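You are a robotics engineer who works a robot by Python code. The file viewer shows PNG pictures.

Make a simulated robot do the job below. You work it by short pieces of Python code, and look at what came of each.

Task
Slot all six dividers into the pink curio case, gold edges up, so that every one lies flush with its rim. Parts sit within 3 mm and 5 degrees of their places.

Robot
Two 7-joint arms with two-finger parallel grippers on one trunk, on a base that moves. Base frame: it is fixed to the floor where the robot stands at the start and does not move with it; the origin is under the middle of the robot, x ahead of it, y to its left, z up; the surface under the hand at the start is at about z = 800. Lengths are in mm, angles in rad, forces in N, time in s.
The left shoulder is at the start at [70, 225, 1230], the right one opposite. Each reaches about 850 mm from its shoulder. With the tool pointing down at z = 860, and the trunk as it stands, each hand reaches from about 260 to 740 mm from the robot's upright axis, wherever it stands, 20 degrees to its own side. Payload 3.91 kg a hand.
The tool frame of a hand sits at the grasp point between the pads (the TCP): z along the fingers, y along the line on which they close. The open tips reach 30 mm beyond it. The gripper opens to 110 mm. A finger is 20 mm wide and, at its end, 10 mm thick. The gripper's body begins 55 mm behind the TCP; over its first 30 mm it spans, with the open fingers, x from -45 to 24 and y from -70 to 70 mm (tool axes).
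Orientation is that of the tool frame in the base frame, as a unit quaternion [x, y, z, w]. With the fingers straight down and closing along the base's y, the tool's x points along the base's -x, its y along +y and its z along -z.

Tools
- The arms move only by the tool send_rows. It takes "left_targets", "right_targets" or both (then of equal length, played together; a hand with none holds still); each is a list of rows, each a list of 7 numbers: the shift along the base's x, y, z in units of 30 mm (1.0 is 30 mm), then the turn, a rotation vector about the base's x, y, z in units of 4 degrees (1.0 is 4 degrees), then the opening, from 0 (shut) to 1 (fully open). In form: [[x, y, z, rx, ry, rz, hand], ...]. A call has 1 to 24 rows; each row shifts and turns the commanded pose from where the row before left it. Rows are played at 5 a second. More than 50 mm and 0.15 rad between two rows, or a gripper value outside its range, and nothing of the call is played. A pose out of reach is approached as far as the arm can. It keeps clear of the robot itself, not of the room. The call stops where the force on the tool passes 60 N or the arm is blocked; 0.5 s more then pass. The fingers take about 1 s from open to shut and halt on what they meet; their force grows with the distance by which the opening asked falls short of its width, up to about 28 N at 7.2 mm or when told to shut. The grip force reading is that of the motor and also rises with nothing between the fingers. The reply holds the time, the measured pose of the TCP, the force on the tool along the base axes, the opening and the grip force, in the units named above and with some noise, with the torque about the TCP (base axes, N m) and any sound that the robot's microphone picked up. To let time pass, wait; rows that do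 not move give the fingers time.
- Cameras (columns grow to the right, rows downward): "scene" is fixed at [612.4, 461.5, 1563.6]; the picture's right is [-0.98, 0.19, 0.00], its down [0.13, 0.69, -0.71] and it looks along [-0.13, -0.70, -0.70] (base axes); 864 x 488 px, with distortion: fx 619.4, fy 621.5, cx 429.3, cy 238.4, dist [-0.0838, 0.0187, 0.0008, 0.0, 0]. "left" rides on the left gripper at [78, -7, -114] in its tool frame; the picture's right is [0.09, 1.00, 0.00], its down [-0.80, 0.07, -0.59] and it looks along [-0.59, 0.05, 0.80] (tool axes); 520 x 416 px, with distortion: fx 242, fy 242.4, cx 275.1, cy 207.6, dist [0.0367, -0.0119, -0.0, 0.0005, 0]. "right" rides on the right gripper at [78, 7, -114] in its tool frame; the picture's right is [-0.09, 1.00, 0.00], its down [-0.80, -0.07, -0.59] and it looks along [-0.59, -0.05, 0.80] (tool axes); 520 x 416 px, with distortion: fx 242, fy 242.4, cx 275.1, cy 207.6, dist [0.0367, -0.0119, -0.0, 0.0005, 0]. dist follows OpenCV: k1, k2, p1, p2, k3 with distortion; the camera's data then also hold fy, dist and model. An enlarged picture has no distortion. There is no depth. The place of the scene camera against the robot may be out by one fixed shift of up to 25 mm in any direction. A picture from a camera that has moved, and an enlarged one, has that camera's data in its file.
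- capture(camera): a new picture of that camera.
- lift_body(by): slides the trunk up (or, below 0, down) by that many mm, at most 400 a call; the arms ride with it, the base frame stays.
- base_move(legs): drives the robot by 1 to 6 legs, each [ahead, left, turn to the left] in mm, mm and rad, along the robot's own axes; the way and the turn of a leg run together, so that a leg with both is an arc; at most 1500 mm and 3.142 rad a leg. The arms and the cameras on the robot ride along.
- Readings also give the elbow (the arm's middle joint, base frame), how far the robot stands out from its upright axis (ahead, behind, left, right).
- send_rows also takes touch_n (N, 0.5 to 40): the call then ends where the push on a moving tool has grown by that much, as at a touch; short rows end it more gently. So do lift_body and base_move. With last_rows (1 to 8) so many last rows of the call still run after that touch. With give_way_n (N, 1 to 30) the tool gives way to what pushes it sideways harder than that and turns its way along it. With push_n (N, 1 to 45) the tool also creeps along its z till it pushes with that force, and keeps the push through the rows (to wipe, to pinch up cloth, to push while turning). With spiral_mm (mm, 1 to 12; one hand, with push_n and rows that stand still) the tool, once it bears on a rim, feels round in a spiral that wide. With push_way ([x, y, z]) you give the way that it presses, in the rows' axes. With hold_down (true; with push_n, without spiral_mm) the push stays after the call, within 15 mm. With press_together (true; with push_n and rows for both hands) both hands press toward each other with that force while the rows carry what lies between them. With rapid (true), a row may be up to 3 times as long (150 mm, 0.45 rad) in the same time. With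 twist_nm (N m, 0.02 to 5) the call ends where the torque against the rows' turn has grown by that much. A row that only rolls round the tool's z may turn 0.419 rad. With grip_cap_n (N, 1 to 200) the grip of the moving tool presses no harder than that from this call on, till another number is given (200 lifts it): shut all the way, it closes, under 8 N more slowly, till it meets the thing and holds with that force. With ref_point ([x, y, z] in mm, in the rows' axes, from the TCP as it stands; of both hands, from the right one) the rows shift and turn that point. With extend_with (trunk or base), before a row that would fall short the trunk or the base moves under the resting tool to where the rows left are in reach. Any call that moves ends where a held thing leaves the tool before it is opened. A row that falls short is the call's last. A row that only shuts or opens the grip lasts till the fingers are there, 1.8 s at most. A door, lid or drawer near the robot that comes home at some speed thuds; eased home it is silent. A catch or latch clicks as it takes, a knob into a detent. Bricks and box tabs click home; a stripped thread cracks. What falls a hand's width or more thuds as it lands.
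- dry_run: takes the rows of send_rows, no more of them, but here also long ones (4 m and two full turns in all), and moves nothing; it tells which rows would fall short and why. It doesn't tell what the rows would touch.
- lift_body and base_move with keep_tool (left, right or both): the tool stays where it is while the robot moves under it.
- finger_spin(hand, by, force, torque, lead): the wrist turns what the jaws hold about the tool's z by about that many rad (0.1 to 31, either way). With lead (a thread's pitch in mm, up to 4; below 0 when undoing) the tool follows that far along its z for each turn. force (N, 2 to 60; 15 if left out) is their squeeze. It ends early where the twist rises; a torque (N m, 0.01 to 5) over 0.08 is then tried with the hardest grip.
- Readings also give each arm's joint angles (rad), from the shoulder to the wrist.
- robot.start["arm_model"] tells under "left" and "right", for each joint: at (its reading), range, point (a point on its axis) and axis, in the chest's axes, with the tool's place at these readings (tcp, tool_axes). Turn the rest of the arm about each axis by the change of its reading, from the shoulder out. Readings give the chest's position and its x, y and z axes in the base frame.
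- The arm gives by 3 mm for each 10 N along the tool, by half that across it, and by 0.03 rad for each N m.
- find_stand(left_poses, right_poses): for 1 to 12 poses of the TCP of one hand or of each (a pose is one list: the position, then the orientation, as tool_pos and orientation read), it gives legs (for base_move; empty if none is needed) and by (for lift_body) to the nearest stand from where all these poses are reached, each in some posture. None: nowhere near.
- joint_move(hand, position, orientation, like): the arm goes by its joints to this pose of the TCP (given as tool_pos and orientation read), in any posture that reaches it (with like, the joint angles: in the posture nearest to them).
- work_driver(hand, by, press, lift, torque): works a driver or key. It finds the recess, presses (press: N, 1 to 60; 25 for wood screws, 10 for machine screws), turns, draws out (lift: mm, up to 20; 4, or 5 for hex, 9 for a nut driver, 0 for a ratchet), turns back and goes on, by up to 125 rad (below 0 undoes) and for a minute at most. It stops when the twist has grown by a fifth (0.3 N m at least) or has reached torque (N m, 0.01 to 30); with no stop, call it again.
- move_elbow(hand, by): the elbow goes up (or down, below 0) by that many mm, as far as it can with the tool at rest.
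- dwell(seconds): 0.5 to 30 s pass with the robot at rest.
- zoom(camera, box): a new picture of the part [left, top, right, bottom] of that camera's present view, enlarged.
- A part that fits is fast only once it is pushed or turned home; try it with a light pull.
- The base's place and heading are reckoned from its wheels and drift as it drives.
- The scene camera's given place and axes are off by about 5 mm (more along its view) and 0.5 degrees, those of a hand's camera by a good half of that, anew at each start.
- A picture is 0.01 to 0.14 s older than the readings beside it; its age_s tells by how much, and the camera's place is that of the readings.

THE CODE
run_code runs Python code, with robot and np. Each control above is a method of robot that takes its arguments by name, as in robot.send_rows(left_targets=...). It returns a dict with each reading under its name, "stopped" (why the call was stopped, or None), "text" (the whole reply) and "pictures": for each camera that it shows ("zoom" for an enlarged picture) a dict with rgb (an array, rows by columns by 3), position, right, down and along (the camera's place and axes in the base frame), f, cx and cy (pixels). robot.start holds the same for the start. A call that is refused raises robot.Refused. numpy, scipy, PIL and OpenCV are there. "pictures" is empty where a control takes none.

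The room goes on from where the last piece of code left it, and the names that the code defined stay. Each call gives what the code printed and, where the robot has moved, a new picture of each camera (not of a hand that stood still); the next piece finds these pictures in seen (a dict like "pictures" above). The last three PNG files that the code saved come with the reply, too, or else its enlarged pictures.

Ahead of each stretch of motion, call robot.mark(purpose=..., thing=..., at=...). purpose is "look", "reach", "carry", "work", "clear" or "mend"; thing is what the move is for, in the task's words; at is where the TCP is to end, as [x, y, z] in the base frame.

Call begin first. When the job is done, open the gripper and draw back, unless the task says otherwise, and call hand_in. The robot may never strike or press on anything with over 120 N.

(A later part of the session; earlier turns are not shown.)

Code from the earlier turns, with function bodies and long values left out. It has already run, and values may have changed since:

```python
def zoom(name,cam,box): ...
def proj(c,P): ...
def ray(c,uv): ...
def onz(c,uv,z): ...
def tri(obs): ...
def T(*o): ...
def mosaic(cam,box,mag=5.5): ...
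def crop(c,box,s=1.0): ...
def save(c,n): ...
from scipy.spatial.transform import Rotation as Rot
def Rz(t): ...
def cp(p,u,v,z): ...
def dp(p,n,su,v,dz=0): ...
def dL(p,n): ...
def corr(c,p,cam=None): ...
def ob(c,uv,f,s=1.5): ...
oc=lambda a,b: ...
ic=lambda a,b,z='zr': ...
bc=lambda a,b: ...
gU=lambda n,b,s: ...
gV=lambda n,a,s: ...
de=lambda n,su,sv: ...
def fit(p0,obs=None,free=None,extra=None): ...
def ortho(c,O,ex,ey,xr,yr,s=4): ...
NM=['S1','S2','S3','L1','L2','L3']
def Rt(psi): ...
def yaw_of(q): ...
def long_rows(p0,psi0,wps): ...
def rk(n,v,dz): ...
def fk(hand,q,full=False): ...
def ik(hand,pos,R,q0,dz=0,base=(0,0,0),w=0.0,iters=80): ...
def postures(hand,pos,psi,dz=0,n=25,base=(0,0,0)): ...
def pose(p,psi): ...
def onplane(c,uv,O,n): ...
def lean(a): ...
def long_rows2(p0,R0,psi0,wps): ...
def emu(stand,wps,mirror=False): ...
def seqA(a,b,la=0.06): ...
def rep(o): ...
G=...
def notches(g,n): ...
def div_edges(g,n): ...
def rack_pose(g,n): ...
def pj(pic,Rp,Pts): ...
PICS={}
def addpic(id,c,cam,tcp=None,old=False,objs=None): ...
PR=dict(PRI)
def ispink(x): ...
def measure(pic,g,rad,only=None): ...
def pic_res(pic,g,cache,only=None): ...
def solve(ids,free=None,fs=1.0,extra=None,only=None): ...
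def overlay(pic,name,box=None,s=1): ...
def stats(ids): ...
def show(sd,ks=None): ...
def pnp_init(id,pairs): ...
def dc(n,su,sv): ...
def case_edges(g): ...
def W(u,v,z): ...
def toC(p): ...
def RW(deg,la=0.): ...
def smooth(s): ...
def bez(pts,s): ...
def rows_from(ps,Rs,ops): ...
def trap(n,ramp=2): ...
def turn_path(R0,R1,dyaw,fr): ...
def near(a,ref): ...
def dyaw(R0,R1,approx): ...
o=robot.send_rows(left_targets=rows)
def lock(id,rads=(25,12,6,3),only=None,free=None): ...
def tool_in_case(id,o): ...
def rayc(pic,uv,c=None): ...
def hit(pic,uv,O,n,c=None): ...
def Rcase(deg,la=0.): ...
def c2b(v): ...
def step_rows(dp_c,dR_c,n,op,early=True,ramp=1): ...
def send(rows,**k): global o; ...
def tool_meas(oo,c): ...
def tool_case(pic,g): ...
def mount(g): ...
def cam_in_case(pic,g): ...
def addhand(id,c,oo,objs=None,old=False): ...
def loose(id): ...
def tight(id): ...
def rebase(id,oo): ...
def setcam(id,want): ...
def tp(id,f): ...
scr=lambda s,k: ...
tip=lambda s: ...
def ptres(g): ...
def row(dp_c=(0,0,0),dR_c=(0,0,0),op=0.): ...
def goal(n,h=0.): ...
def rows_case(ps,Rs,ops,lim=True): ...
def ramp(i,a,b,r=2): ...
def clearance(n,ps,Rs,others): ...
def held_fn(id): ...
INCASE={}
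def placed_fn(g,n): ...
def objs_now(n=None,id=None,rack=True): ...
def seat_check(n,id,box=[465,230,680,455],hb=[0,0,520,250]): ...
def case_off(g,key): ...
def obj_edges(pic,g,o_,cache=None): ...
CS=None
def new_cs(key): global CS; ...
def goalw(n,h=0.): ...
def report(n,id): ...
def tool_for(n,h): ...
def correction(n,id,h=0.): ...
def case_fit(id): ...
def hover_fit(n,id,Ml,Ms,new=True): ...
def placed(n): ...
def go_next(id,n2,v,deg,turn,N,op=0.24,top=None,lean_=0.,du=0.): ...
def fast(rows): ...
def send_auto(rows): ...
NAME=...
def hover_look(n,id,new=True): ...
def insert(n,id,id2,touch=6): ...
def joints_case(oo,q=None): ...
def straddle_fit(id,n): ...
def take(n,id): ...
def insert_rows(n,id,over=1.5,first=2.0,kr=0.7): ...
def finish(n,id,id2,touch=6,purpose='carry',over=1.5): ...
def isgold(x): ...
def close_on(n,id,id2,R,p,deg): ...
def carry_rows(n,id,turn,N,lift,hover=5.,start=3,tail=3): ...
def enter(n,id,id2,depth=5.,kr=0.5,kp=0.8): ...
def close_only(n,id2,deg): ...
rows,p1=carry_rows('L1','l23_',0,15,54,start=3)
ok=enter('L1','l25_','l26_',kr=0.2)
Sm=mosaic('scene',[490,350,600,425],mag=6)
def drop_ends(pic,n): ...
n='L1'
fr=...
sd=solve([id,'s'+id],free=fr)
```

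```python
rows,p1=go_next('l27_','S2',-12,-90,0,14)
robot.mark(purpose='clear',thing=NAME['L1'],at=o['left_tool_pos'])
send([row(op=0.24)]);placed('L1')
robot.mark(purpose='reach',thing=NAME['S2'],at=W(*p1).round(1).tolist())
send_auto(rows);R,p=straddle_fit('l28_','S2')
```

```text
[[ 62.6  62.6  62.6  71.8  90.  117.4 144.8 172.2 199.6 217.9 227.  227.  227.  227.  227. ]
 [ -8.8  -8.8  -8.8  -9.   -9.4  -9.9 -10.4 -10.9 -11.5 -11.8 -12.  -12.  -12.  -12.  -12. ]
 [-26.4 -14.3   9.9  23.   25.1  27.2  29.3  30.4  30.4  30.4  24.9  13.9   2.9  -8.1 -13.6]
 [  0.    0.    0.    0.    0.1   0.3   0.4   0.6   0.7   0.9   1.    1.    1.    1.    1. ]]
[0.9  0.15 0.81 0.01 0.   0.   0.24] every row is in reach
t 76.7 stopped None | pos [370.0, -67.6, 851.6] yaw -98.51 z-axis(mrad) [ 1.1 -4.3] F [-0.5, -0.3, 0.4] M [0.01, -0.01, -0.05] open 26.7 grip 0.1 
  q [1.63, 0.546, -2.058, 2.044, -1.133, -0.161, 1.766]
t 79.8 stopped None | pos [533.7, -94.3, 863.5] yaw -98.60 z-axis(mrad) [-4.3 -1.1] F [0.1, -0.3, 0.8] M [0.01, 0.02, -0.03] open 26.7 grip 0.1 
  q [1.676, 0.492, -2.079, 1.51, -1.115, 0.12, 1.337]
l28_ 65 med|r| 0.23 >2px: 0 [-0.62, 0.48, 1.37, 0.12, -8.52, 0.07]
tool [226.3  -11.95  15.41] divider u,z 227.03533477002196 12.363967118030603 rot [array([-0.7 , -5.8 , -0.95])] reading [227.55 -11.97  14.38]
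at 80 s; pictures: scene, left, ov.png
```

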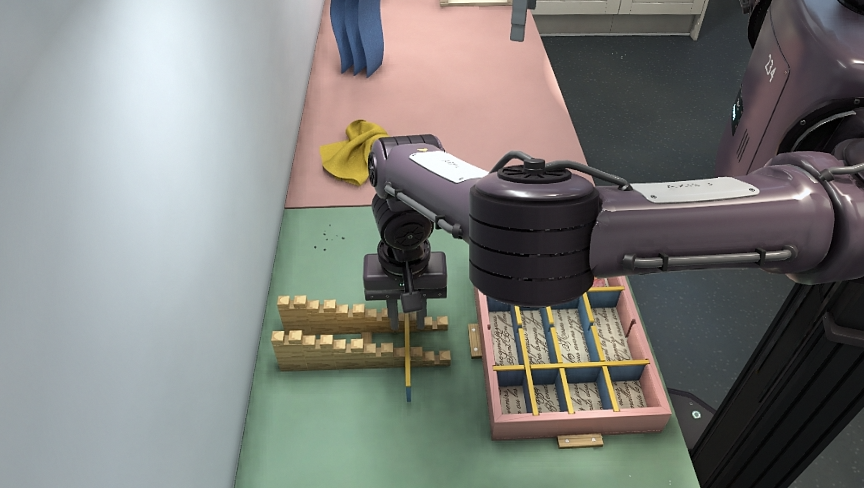

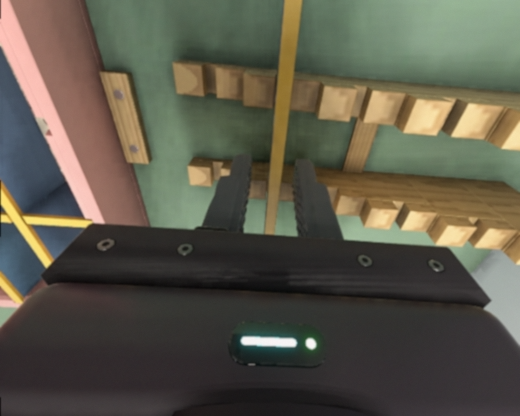

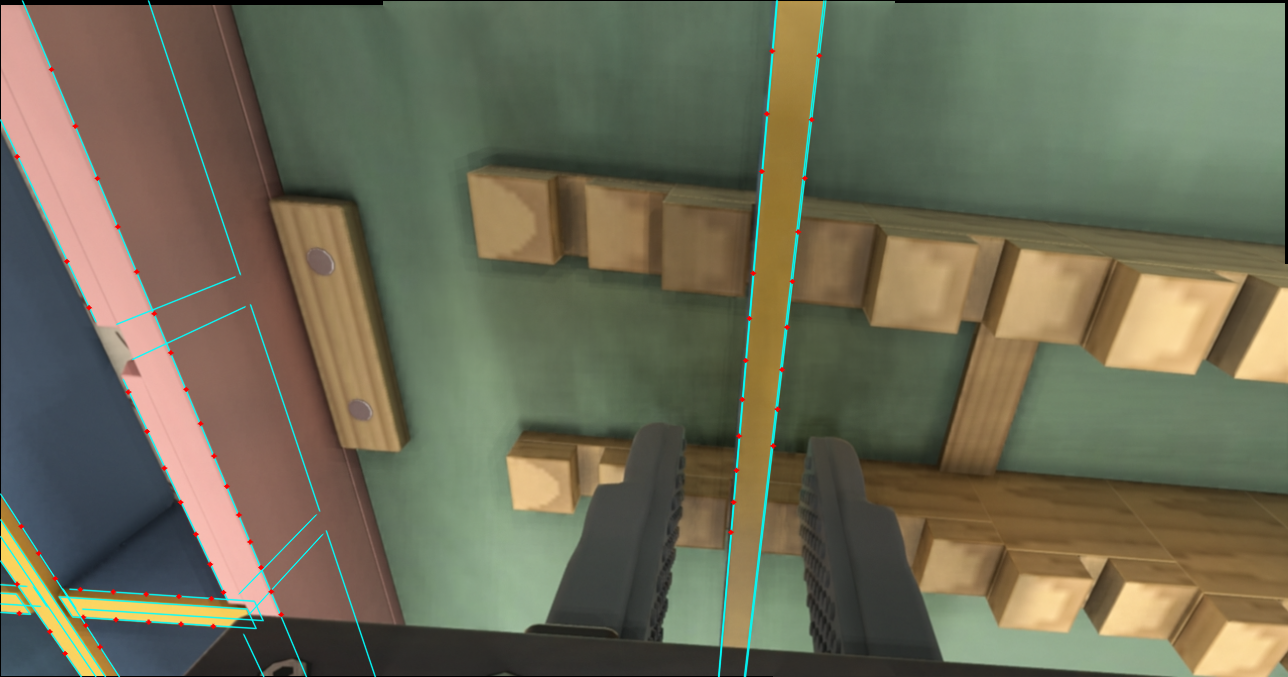

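```python
robot.mark(purpose='reach',thing=NAME['S2'],at=o['left_tool_pos']);send([row(op=0)])
assert 4.5<o['left_opening']<7 and np.abs(o['left_wrist_force']).max()<4
take('S2','l28_')
rows,p1=carry_rows('S2','l28_',-90,19,68,start=3)
robot.mark(purpose='carry',thing=NAME['S2'],at=W(*p1).round(1).tolist())
send_auto(rows);print(toC(o['left_tool_pos']),p1)
_measure=measure
def measure(pic,g,rad,only=None):
    _measure(pic,g,rad,only)
    for m,f in pic['objs'].items():
        if f is placed_fn: drop_ends(pic,m)
hover_look('S2','l29_')
```

```text
t 80.8 stopped None | pos [533.8, -94.2, 863.8] yaw -98.60 z-axis(mrad) [-4.3 -1.1] F [1.3, -0.1, -0.4] M [-0.01, -0.06, 0.02] open 5.3 grip 27.8 
  q [1.677, 0.492, -2.077, 1.51, -1.117, 0.119, 1.339]
in hand [11.92  0.7   3.04] pitch -0.697675915907731
clear [(999, 226), (999, 226), (12, 226), (26, 224), (39, 217), (51, 212), (68, 207), (36, 202), (36, 196), (36, 189), (36, 180), (36, 169), (36, 156), (33, 141), (26, 126), (20, 115), (14, 109), (8, 109), (4, 109)]
[0.7  0.17 0.45 0.01 0.01 2.05 0.  ] False every row is in reach
t 85.0 stopped None | pos [299.9, -38.5, 900.6] yaw 171.51 z-axis(mrad) [-3.2 10.3] F [0.2, 0.0, 0.0] M [-0.04, -0.01, 0.0] open 5.3 grip 27.8 
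  q [1.847, 0.469, -2.124, 2.344, -1.1, -0.103, 0.527]
[-11.94   8.52  51.48] [-11.69   9.44  52.05]
  placed L2 [-0.02, -0.11, 0.07, -0.27, 0.29, -0.81]
  placed S3 [0.0, -0.15, 0.12, 0.11, 0.08, 0.08]
  placed L3 [-0.13, -0.03, 0.06, -0.34, 0.11, -1.02]
  placed S1 [-0.0, -0.07, 0.04, 0.04, -0.51, -0.76]
  placed L1 [0.08, -0.39, 0.25, 0.09, 0.41, 0.15]
l29_ 353 med|r| 0.22 >2px: 3 [0.76, -1.16, 0.06, -0.11, -0.41, -1.37]
l29_ 373 med|r| 0.23 >2px: 3 [0.76, -1.16, 0.06, -0.09, -0.44, -1.39]
sl29_ 483 med|r| 0.07 >2px: 0 
  lower corner at [-108.8    7.6    5.4] off (u,v) [ 0.62 -2.1 ]
  lower corner at [110.6   7.5   4.7] off (u,v) [ 0.62 -1.98]
  centre [ 0.99  7.17 49.03] turn needed mrad [-7.92 -3.02 -0.52] in-hand change [-0.03, 0.07, -0.48, 0.05, 0.39, 0.14] case [0.23, -0.42, -0.89]
at 85 s; pictures: scene, left, ov1.png, ov2.png
```

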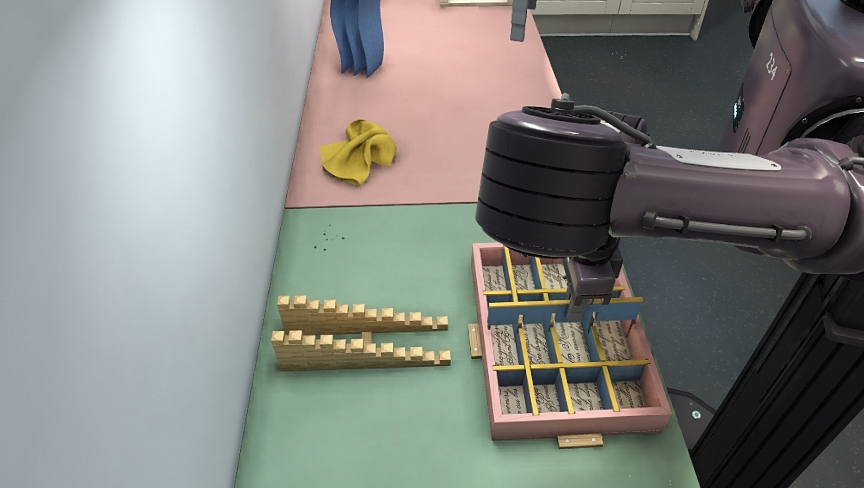

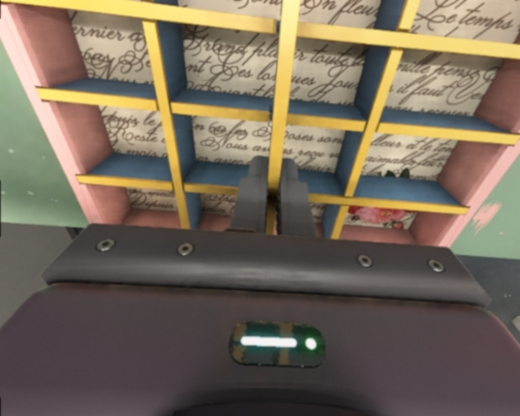

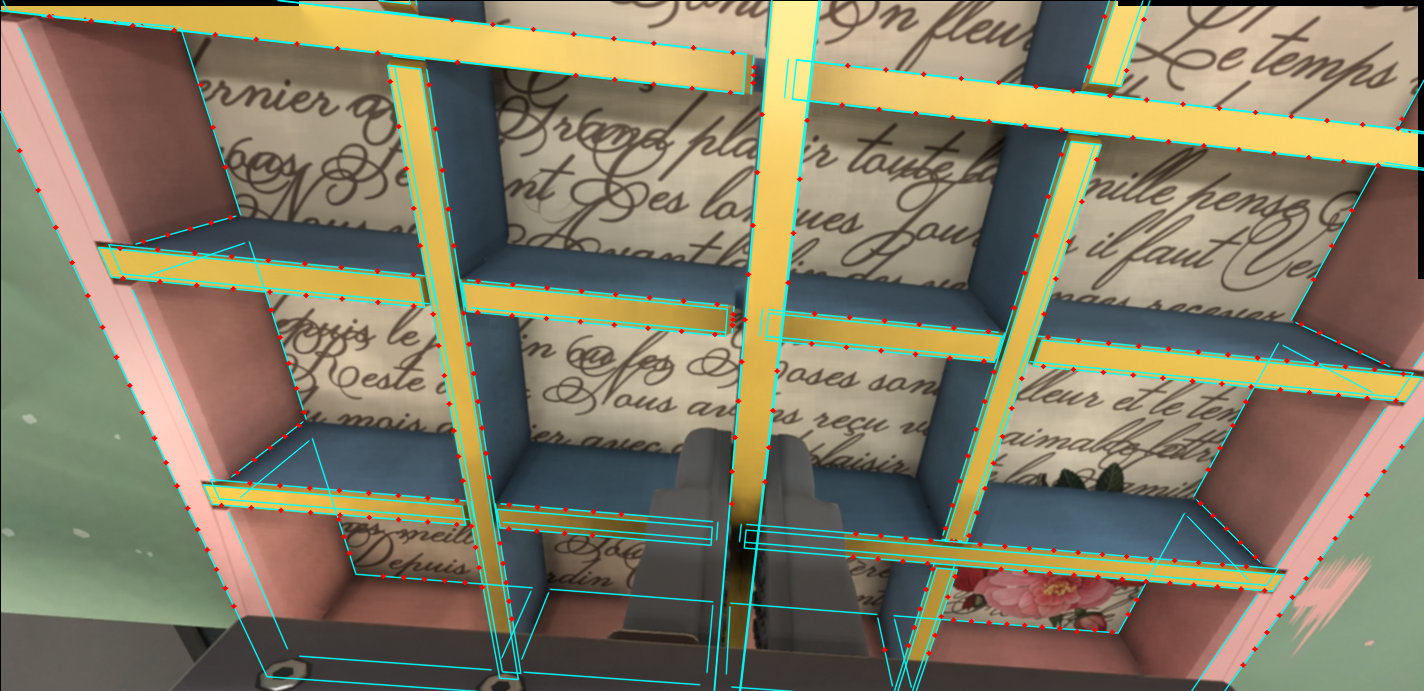

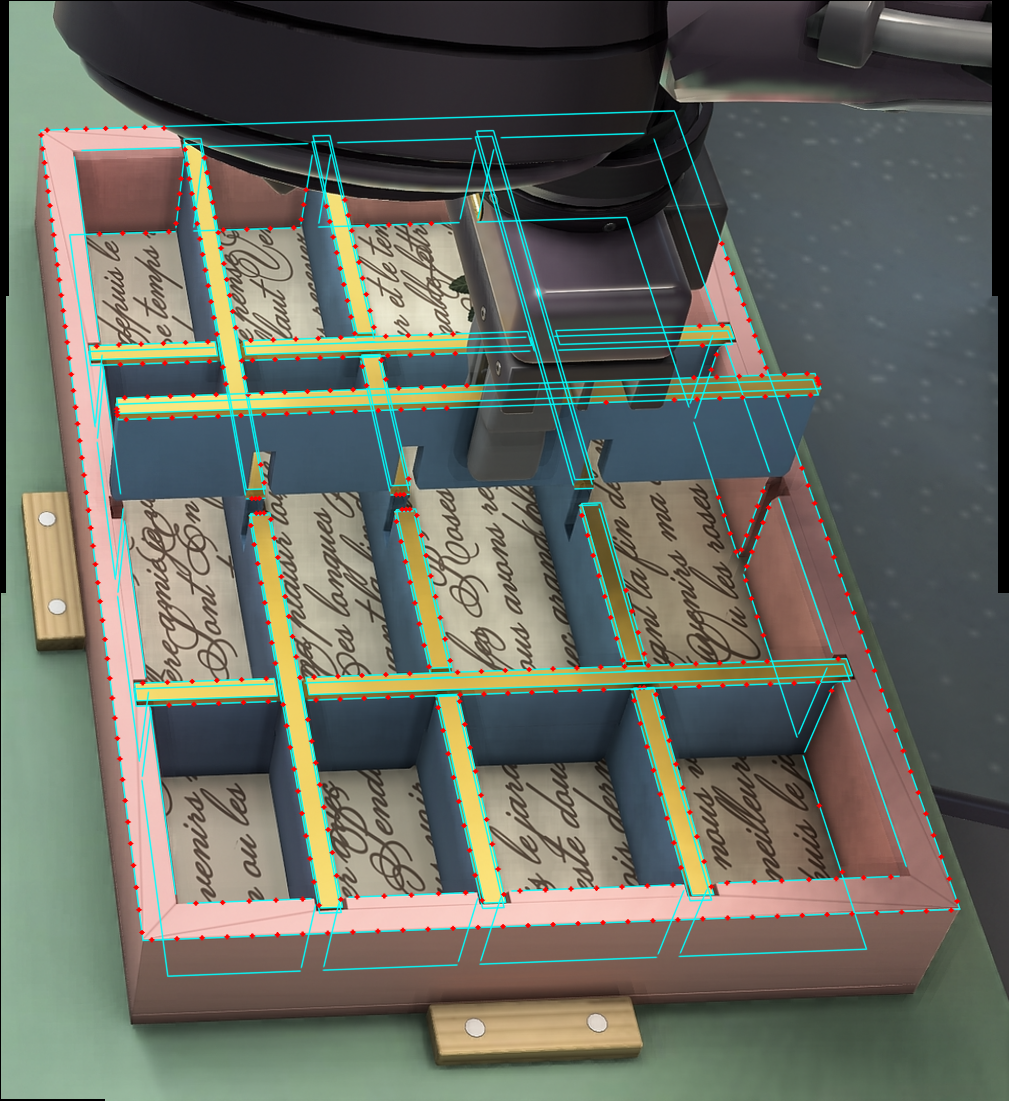

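```python
ok=enter('S2','l29_','l30_',kr=0.5,kp=0.9);print(ok)
if ok: finish('S2','l30_','l31_')
```

```text
shift [-0.55  1.84] -10.067233202416702 turn [-3.96 -1.51 -0.26]
t 86.1 stopped None | pos [300.4, -36.5, 892.6] yaw 171.51 z-axis(mrad) [-3.4  8.3] F [-1.6, 0.5, 0.3] M [-0.03, 0.03, -0.03] open 5.3 grip 28.0 
  q [1.822, 0.469, -2.143, 2.334, -1.087, -0.133, 0.511]
  placed L2 [-0.03, -0.07, 0.04, -0.23, 0.28, -0.72]
  placed S3 [0.0, -0.15, 0.12, 0.11, 0.13, 0.15]
  placed L3 [-0.14, 0.0, 0.04, -0.39, 0.1, -1.0]
  placed S1 [-0.0, -0.07, 0.04, 0.04, -0.49, -0.73]
  placed L1 [0.07, -0.27, 0.17, 0.1, 0.36, 0.29]
l30_ 332 med|r| 0.22 >2px: 1 [0.72, -1.19, -0.92, -0.36, 0.2, -0.05]
l30_ 351 med|r| 0.21 >2px: 1 [0.72, -1.19, -0.92, -0.35, 0.21, -0.05]
sl30_ 453 med|r| 0.06 >2px: 1 
  lower corner at [-109.3    9.7   -4.2] off (u,v) [0.2  0.06]
  lower corner at [110.1   9.6  -4.8] off (u,v) [0.2  0.11]
  centre [ 0.57  9.33 39.46] turn needed mrad [-7.17 -2.86 -0.21] in-hand change [-0.09, 0.09, -0.45, 0.16, 0.95, 0.56] case [0.23, -0.42, -0.98]
True
[ -0.33   0.25 -39.5 ] [-7.17 -2.86 -0.21]
t 88.7 stopped stopped in row 9 (left hand): the force on the tool changed by as much as was asked; the commanded pose now lies on the row's line, as far along as the tool got | pos [299.4, -36.8, 851.4] yaw 171.62 z-axis(mrad) [ 1.8 -2.1] F [0.8, -1.4, 1.3] M [-0.01, 0.04, -0.01] open 5.3 grip 28.3 
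  q [1.717, 0.445, -2.208, 2.26, -1.031, -0.246, 0.452]
went down 41.200000000000045 of 39.49701241315424
  placed L2 [-0.05, 0.0, -0.01, -0.27, 0.35, -0.75]
  placed S3 [0.0, -0.16, 0.13, 0.09, 0.17, 0.2]
  placed L3 [-0.11, -0.06, 0.07, -0.42, 0.08, -1.45]
  placed S1 [-0.0, -0.08, 0.05, 0.02, -0.46, -0.68]
  placed L1 [-0.0, -0.0, -0.02, -0.01, 0.37, 0.27]
l31_ 212 med|r| 0.17 >2px: 0 [0.79, -0.1, 0.15, 1.18, 0.5, -1.43]
l31_ 234 med|r| 0.17 >2px: 0 [0.79, -0.1, 0.15, 1.19, 0.54, -1.43]
sl31_ 390 med|r| 0.08 >2px: 2 
  lower corner at [-109.8    9.8  -44.1] off (u,v) [-0.29  0.1 ]
  lower corner at [109.6   9.7 -44. ] off (u,v) [-0.29  0.22]
  centre [-0.09  9.77 -0.05] turn needed mrad [-0.22  0.67 -0.52] in-hand change [-0.01, 0.1, -0.58, 0.4, -0.94, 0.05] case [0.22, -0.36, -1.05]
at 89 s; pictures: scene, left, ov1.png, ov2.png
```

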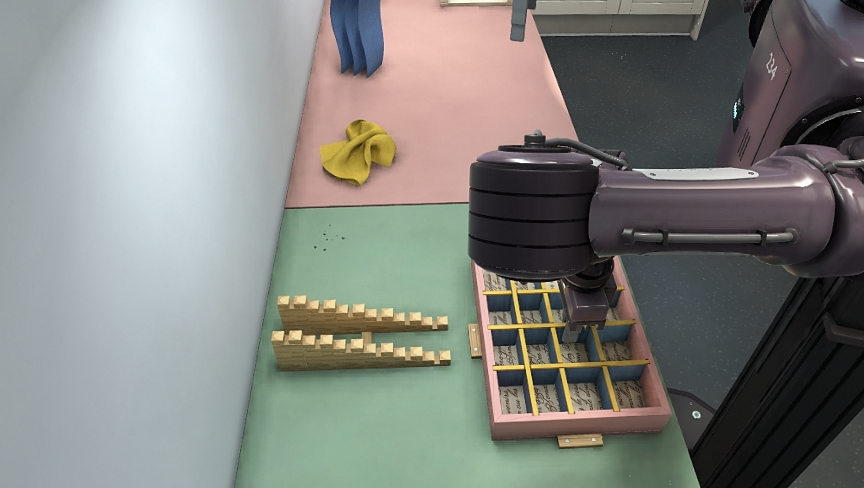

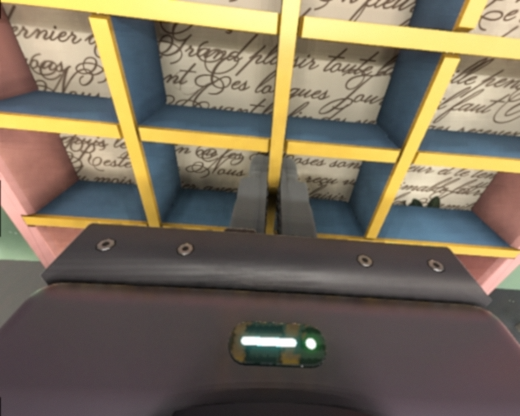

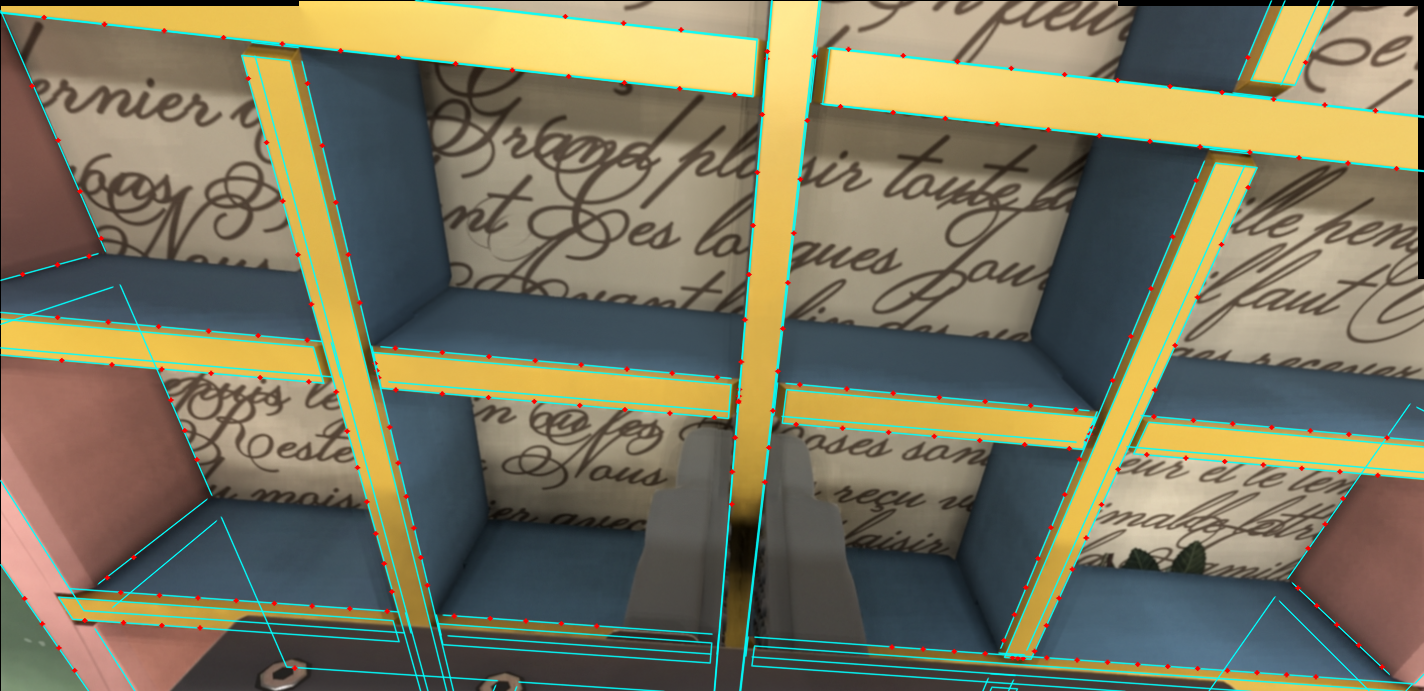

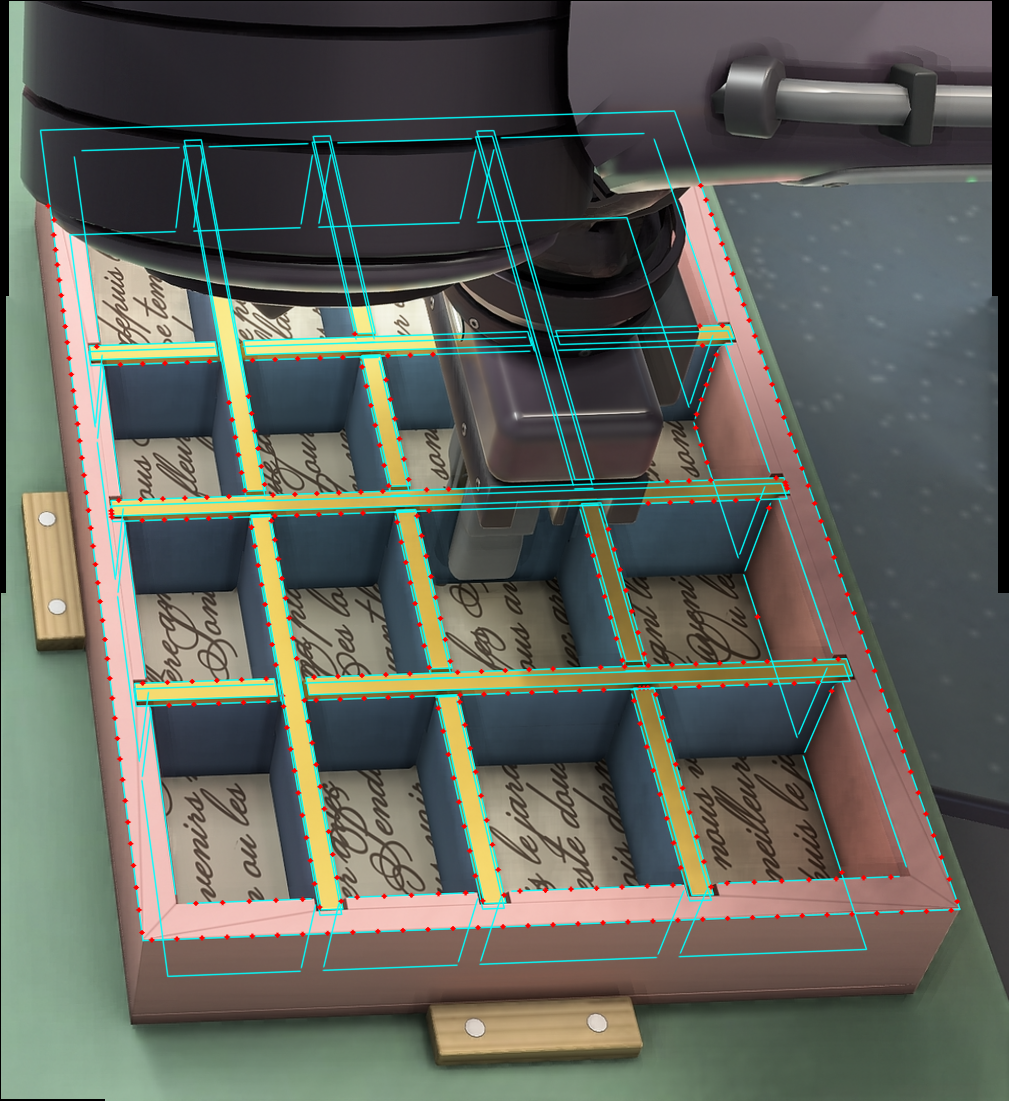

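```python
R0,p0=tool_case(PICS['l31_'],G);R0=Rot.from_matrix(R0);N=10;p1=np.array([90,-10,200.])
ps=[np.r_[p0[:2]+(p1[:2]-p0[:2])*ramp(i,3,N,1),p0[2]+(p1[2]-p0[2])*ramp(i,0,N,2)] for i in range(N+1)]
ops=[0.24 if i<4 else min(1,0.24+0.76*(i-3)/5) for i in range(N+1)]
rows=rows_case(ps,[R0]*(N+1),ops);t_=robot.dry_run(left_targets=rows)['text'];print(np.array(ps).T.round(),t_);assert t_.startswith('every')
robot.mark(purpose='clear',thing=NAME['S2'],at=W(*p1).round(1).tolist())
send([row(op=0.24)]+rows);placed('S2')
Ms=mosaic('scene',[465,230,680,455]);Ml=mosaic('left',[20,0,520,245],mag=2.8);save(Ms,'Ms');save(Ml,'Ml')
addpic('sF_',Ms,'scene',objs=objs_now(rack=False));addhand('lF_',Ml,o,objs_now(rack=False));case_fit('sF_');PICS['lF_']['cs']=CS;loose('lF_');lock('lF_',rads=(10,5,3))
for k in INCASE:
    for j,s in enumerate([3,3,3,20,20,20]): PR[k+'p%d'%j]=(0,s)
sd=solve(['sF_','lF_'],free=['lF_%d'%k for k in range(6)]+[k+'p%d'%j for k in INCASE for j in range(6)]);stats(['sF_','lF_'])
for k in INCASE:
    R,p=placed_fn(G,k);L=(G['Ls'] if k[0]=='S' else G['Ll'])/2
    print(k,'offset',[round(G[k+'p%d'%j],2) for j in range(3)],'top of ends over rim',[round(float((p+R@[0,s*L,0])[2]),2) for s in(-1,1)])
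```

```text
[[-12. -12. -12. -12.  -4.  13.  30.  47.  64.  81.  90.]
 [ 10.  10.  10.  10.   8.   5.   2.  -2.  -5.  -8. -10.]
 [  2.  11.  27.  52.  76. 101. 126. 151. 175. 192. 200.]] every row is in reach
t 91.7 stopped None | pos [397.8, -70.2, 1049.1] yaw 171.62 z-axis(mrad) [-0.3 -4. ] F [0.1, -1.2, 0.0] M [-0.03, -0.02, 0.04] open 110.0 grip 0.0 
  q [2.211, 0.607, -1.991, 2.154, -1.251, 0.408, 0.25]
  placed L2 [-0.01, -0.14, 0.06, -0.08, 0.52, -1.03]
  placed S3 [-0.96, 0.02, 0.36, 0.4, 0.65, -0.43]
  placed L3 [-0.14, -0.1, 0.08, -0.45, 0.27, -1.91]
  placed S1 [-0.59, -0.05, 0.14, 0.12, -0.77, -0.8]
  placed L1 [-0.01, -0.0, -0.04, -0.03, 0.8, 0.11]
  placed S2 [0.0, 0.1, -0.1, 0.33, -0.09, -0.1]
lF_ 601 med|r| 0.17 >2px: 8 [1.25, -1.16, -0.4, 1.85, 0.04, -1.19]
sF_ 621 med|r| 0.09 >2px: 3 
lF_ 601 med|r| 0.11 >2px: 6 [1.17, -0.7, -0.15, 0.51, -0.57, -0.82]
L2 offset [0.12, 0.2, 0.52] top of ends over rim [0.67, 0.36]
S3 offset [-1.2, -0.08, 0.25] top of ends over rim [0.35, 0.15]
L3 offset [-0.09, -0.04, 0.21] top of ends over rim [0.12, 0.3]
S1 offset [-0.58, 0.15, 0.46] top of ends over rim [0.51, 0.41]
L1 offset [0.15, -0.0, 0.64] top of ends over rim [0.54, 0.73]
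S2 offset [0.0, 0.45, 0.36] top of ends over rim [0.36, 0.35]
at 92 s; pictures: scene, left, Ms.png, Ml.png
```

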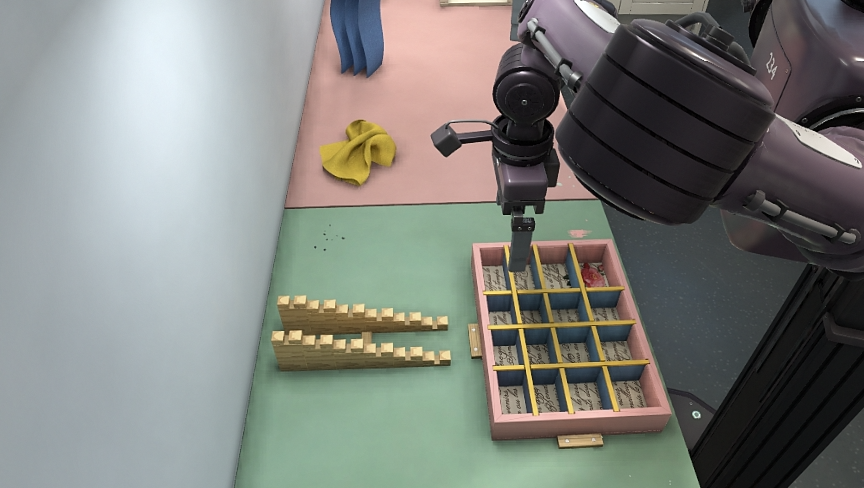

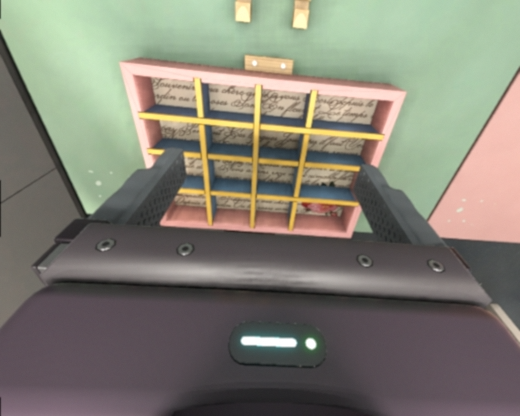

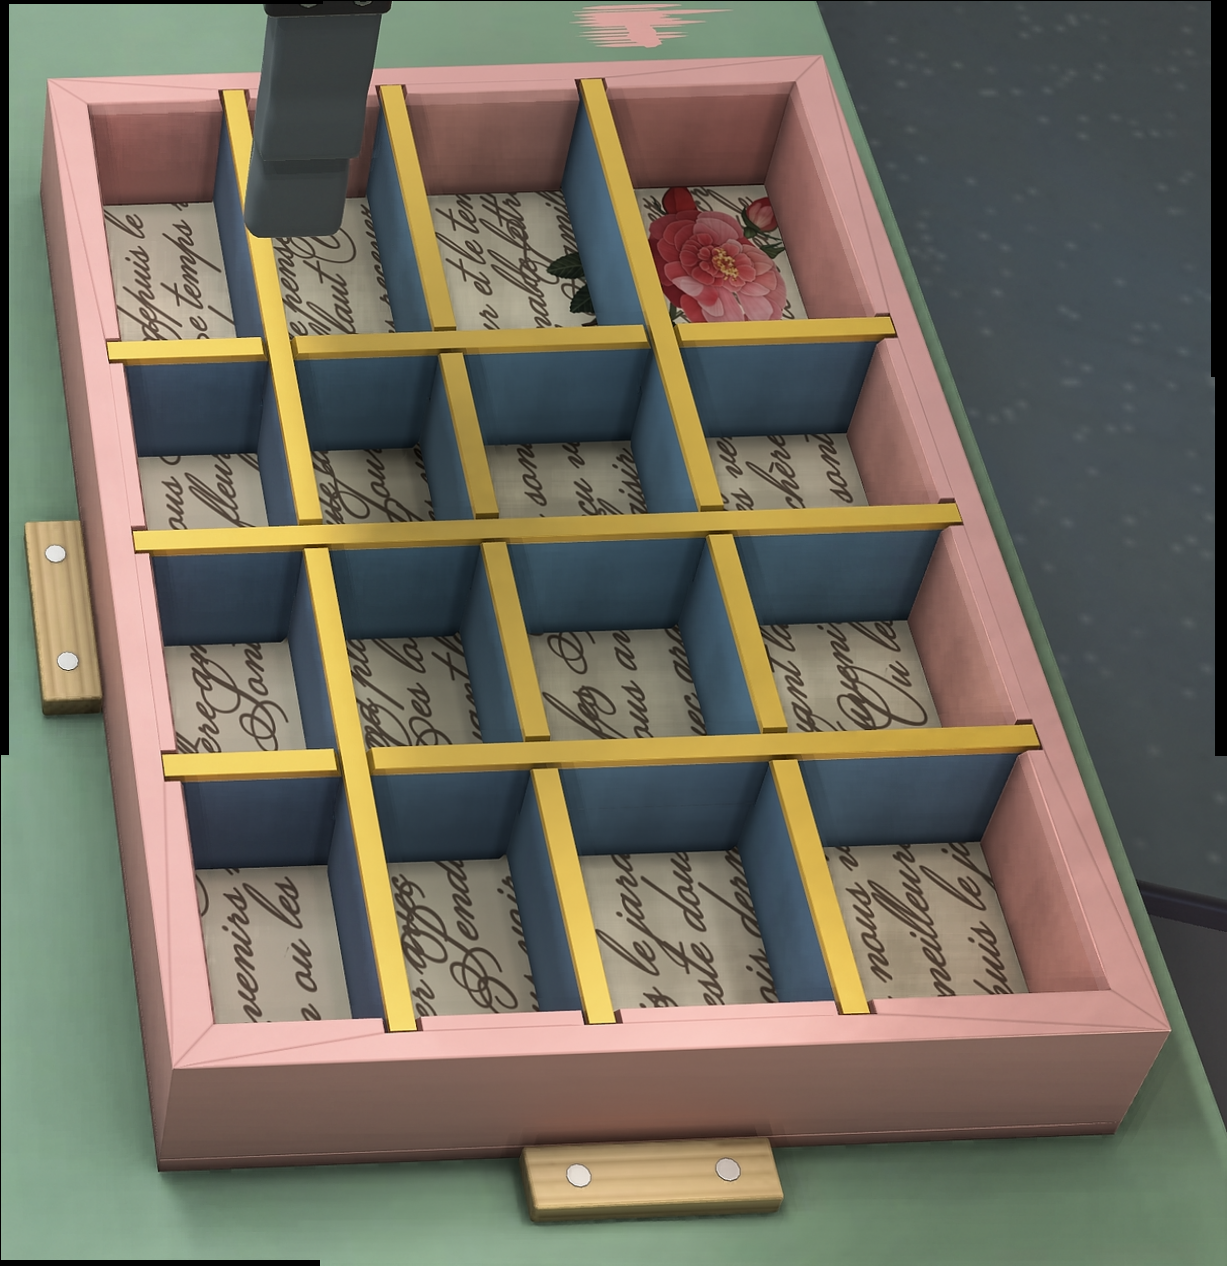

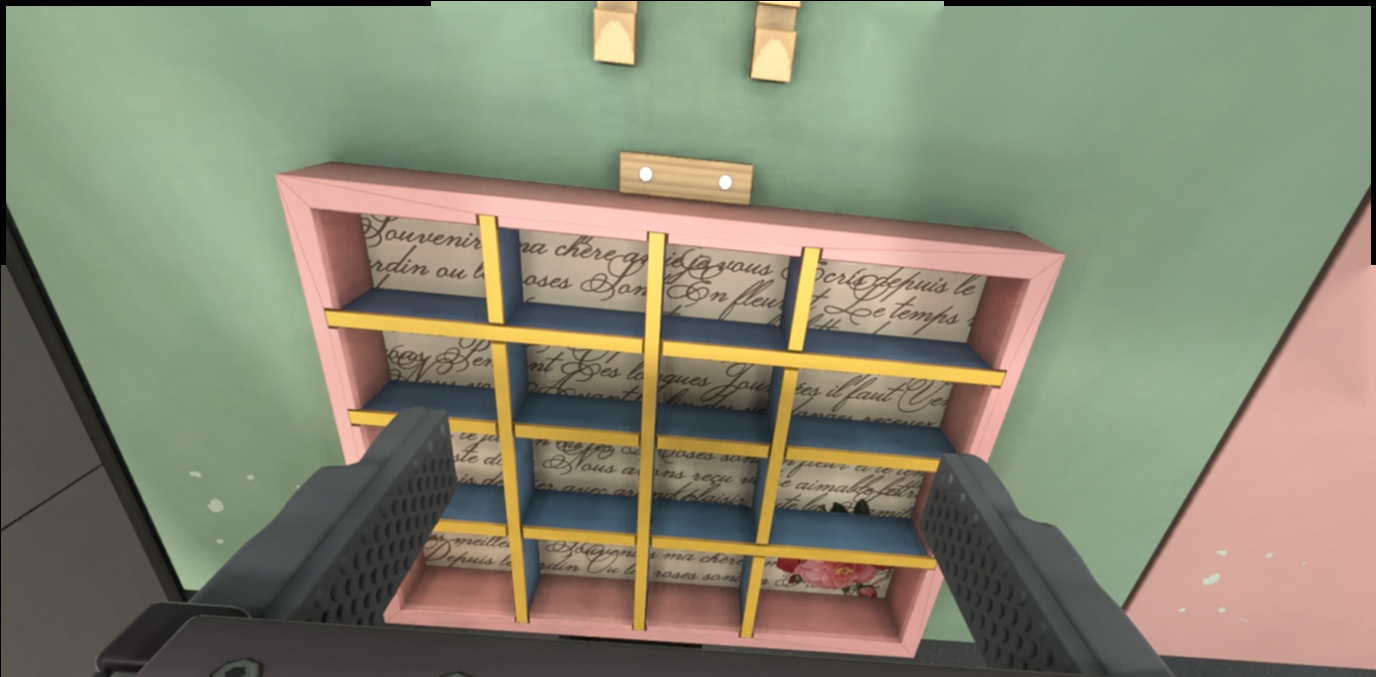

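Request:
hand_in()

```text
Handed in.
```

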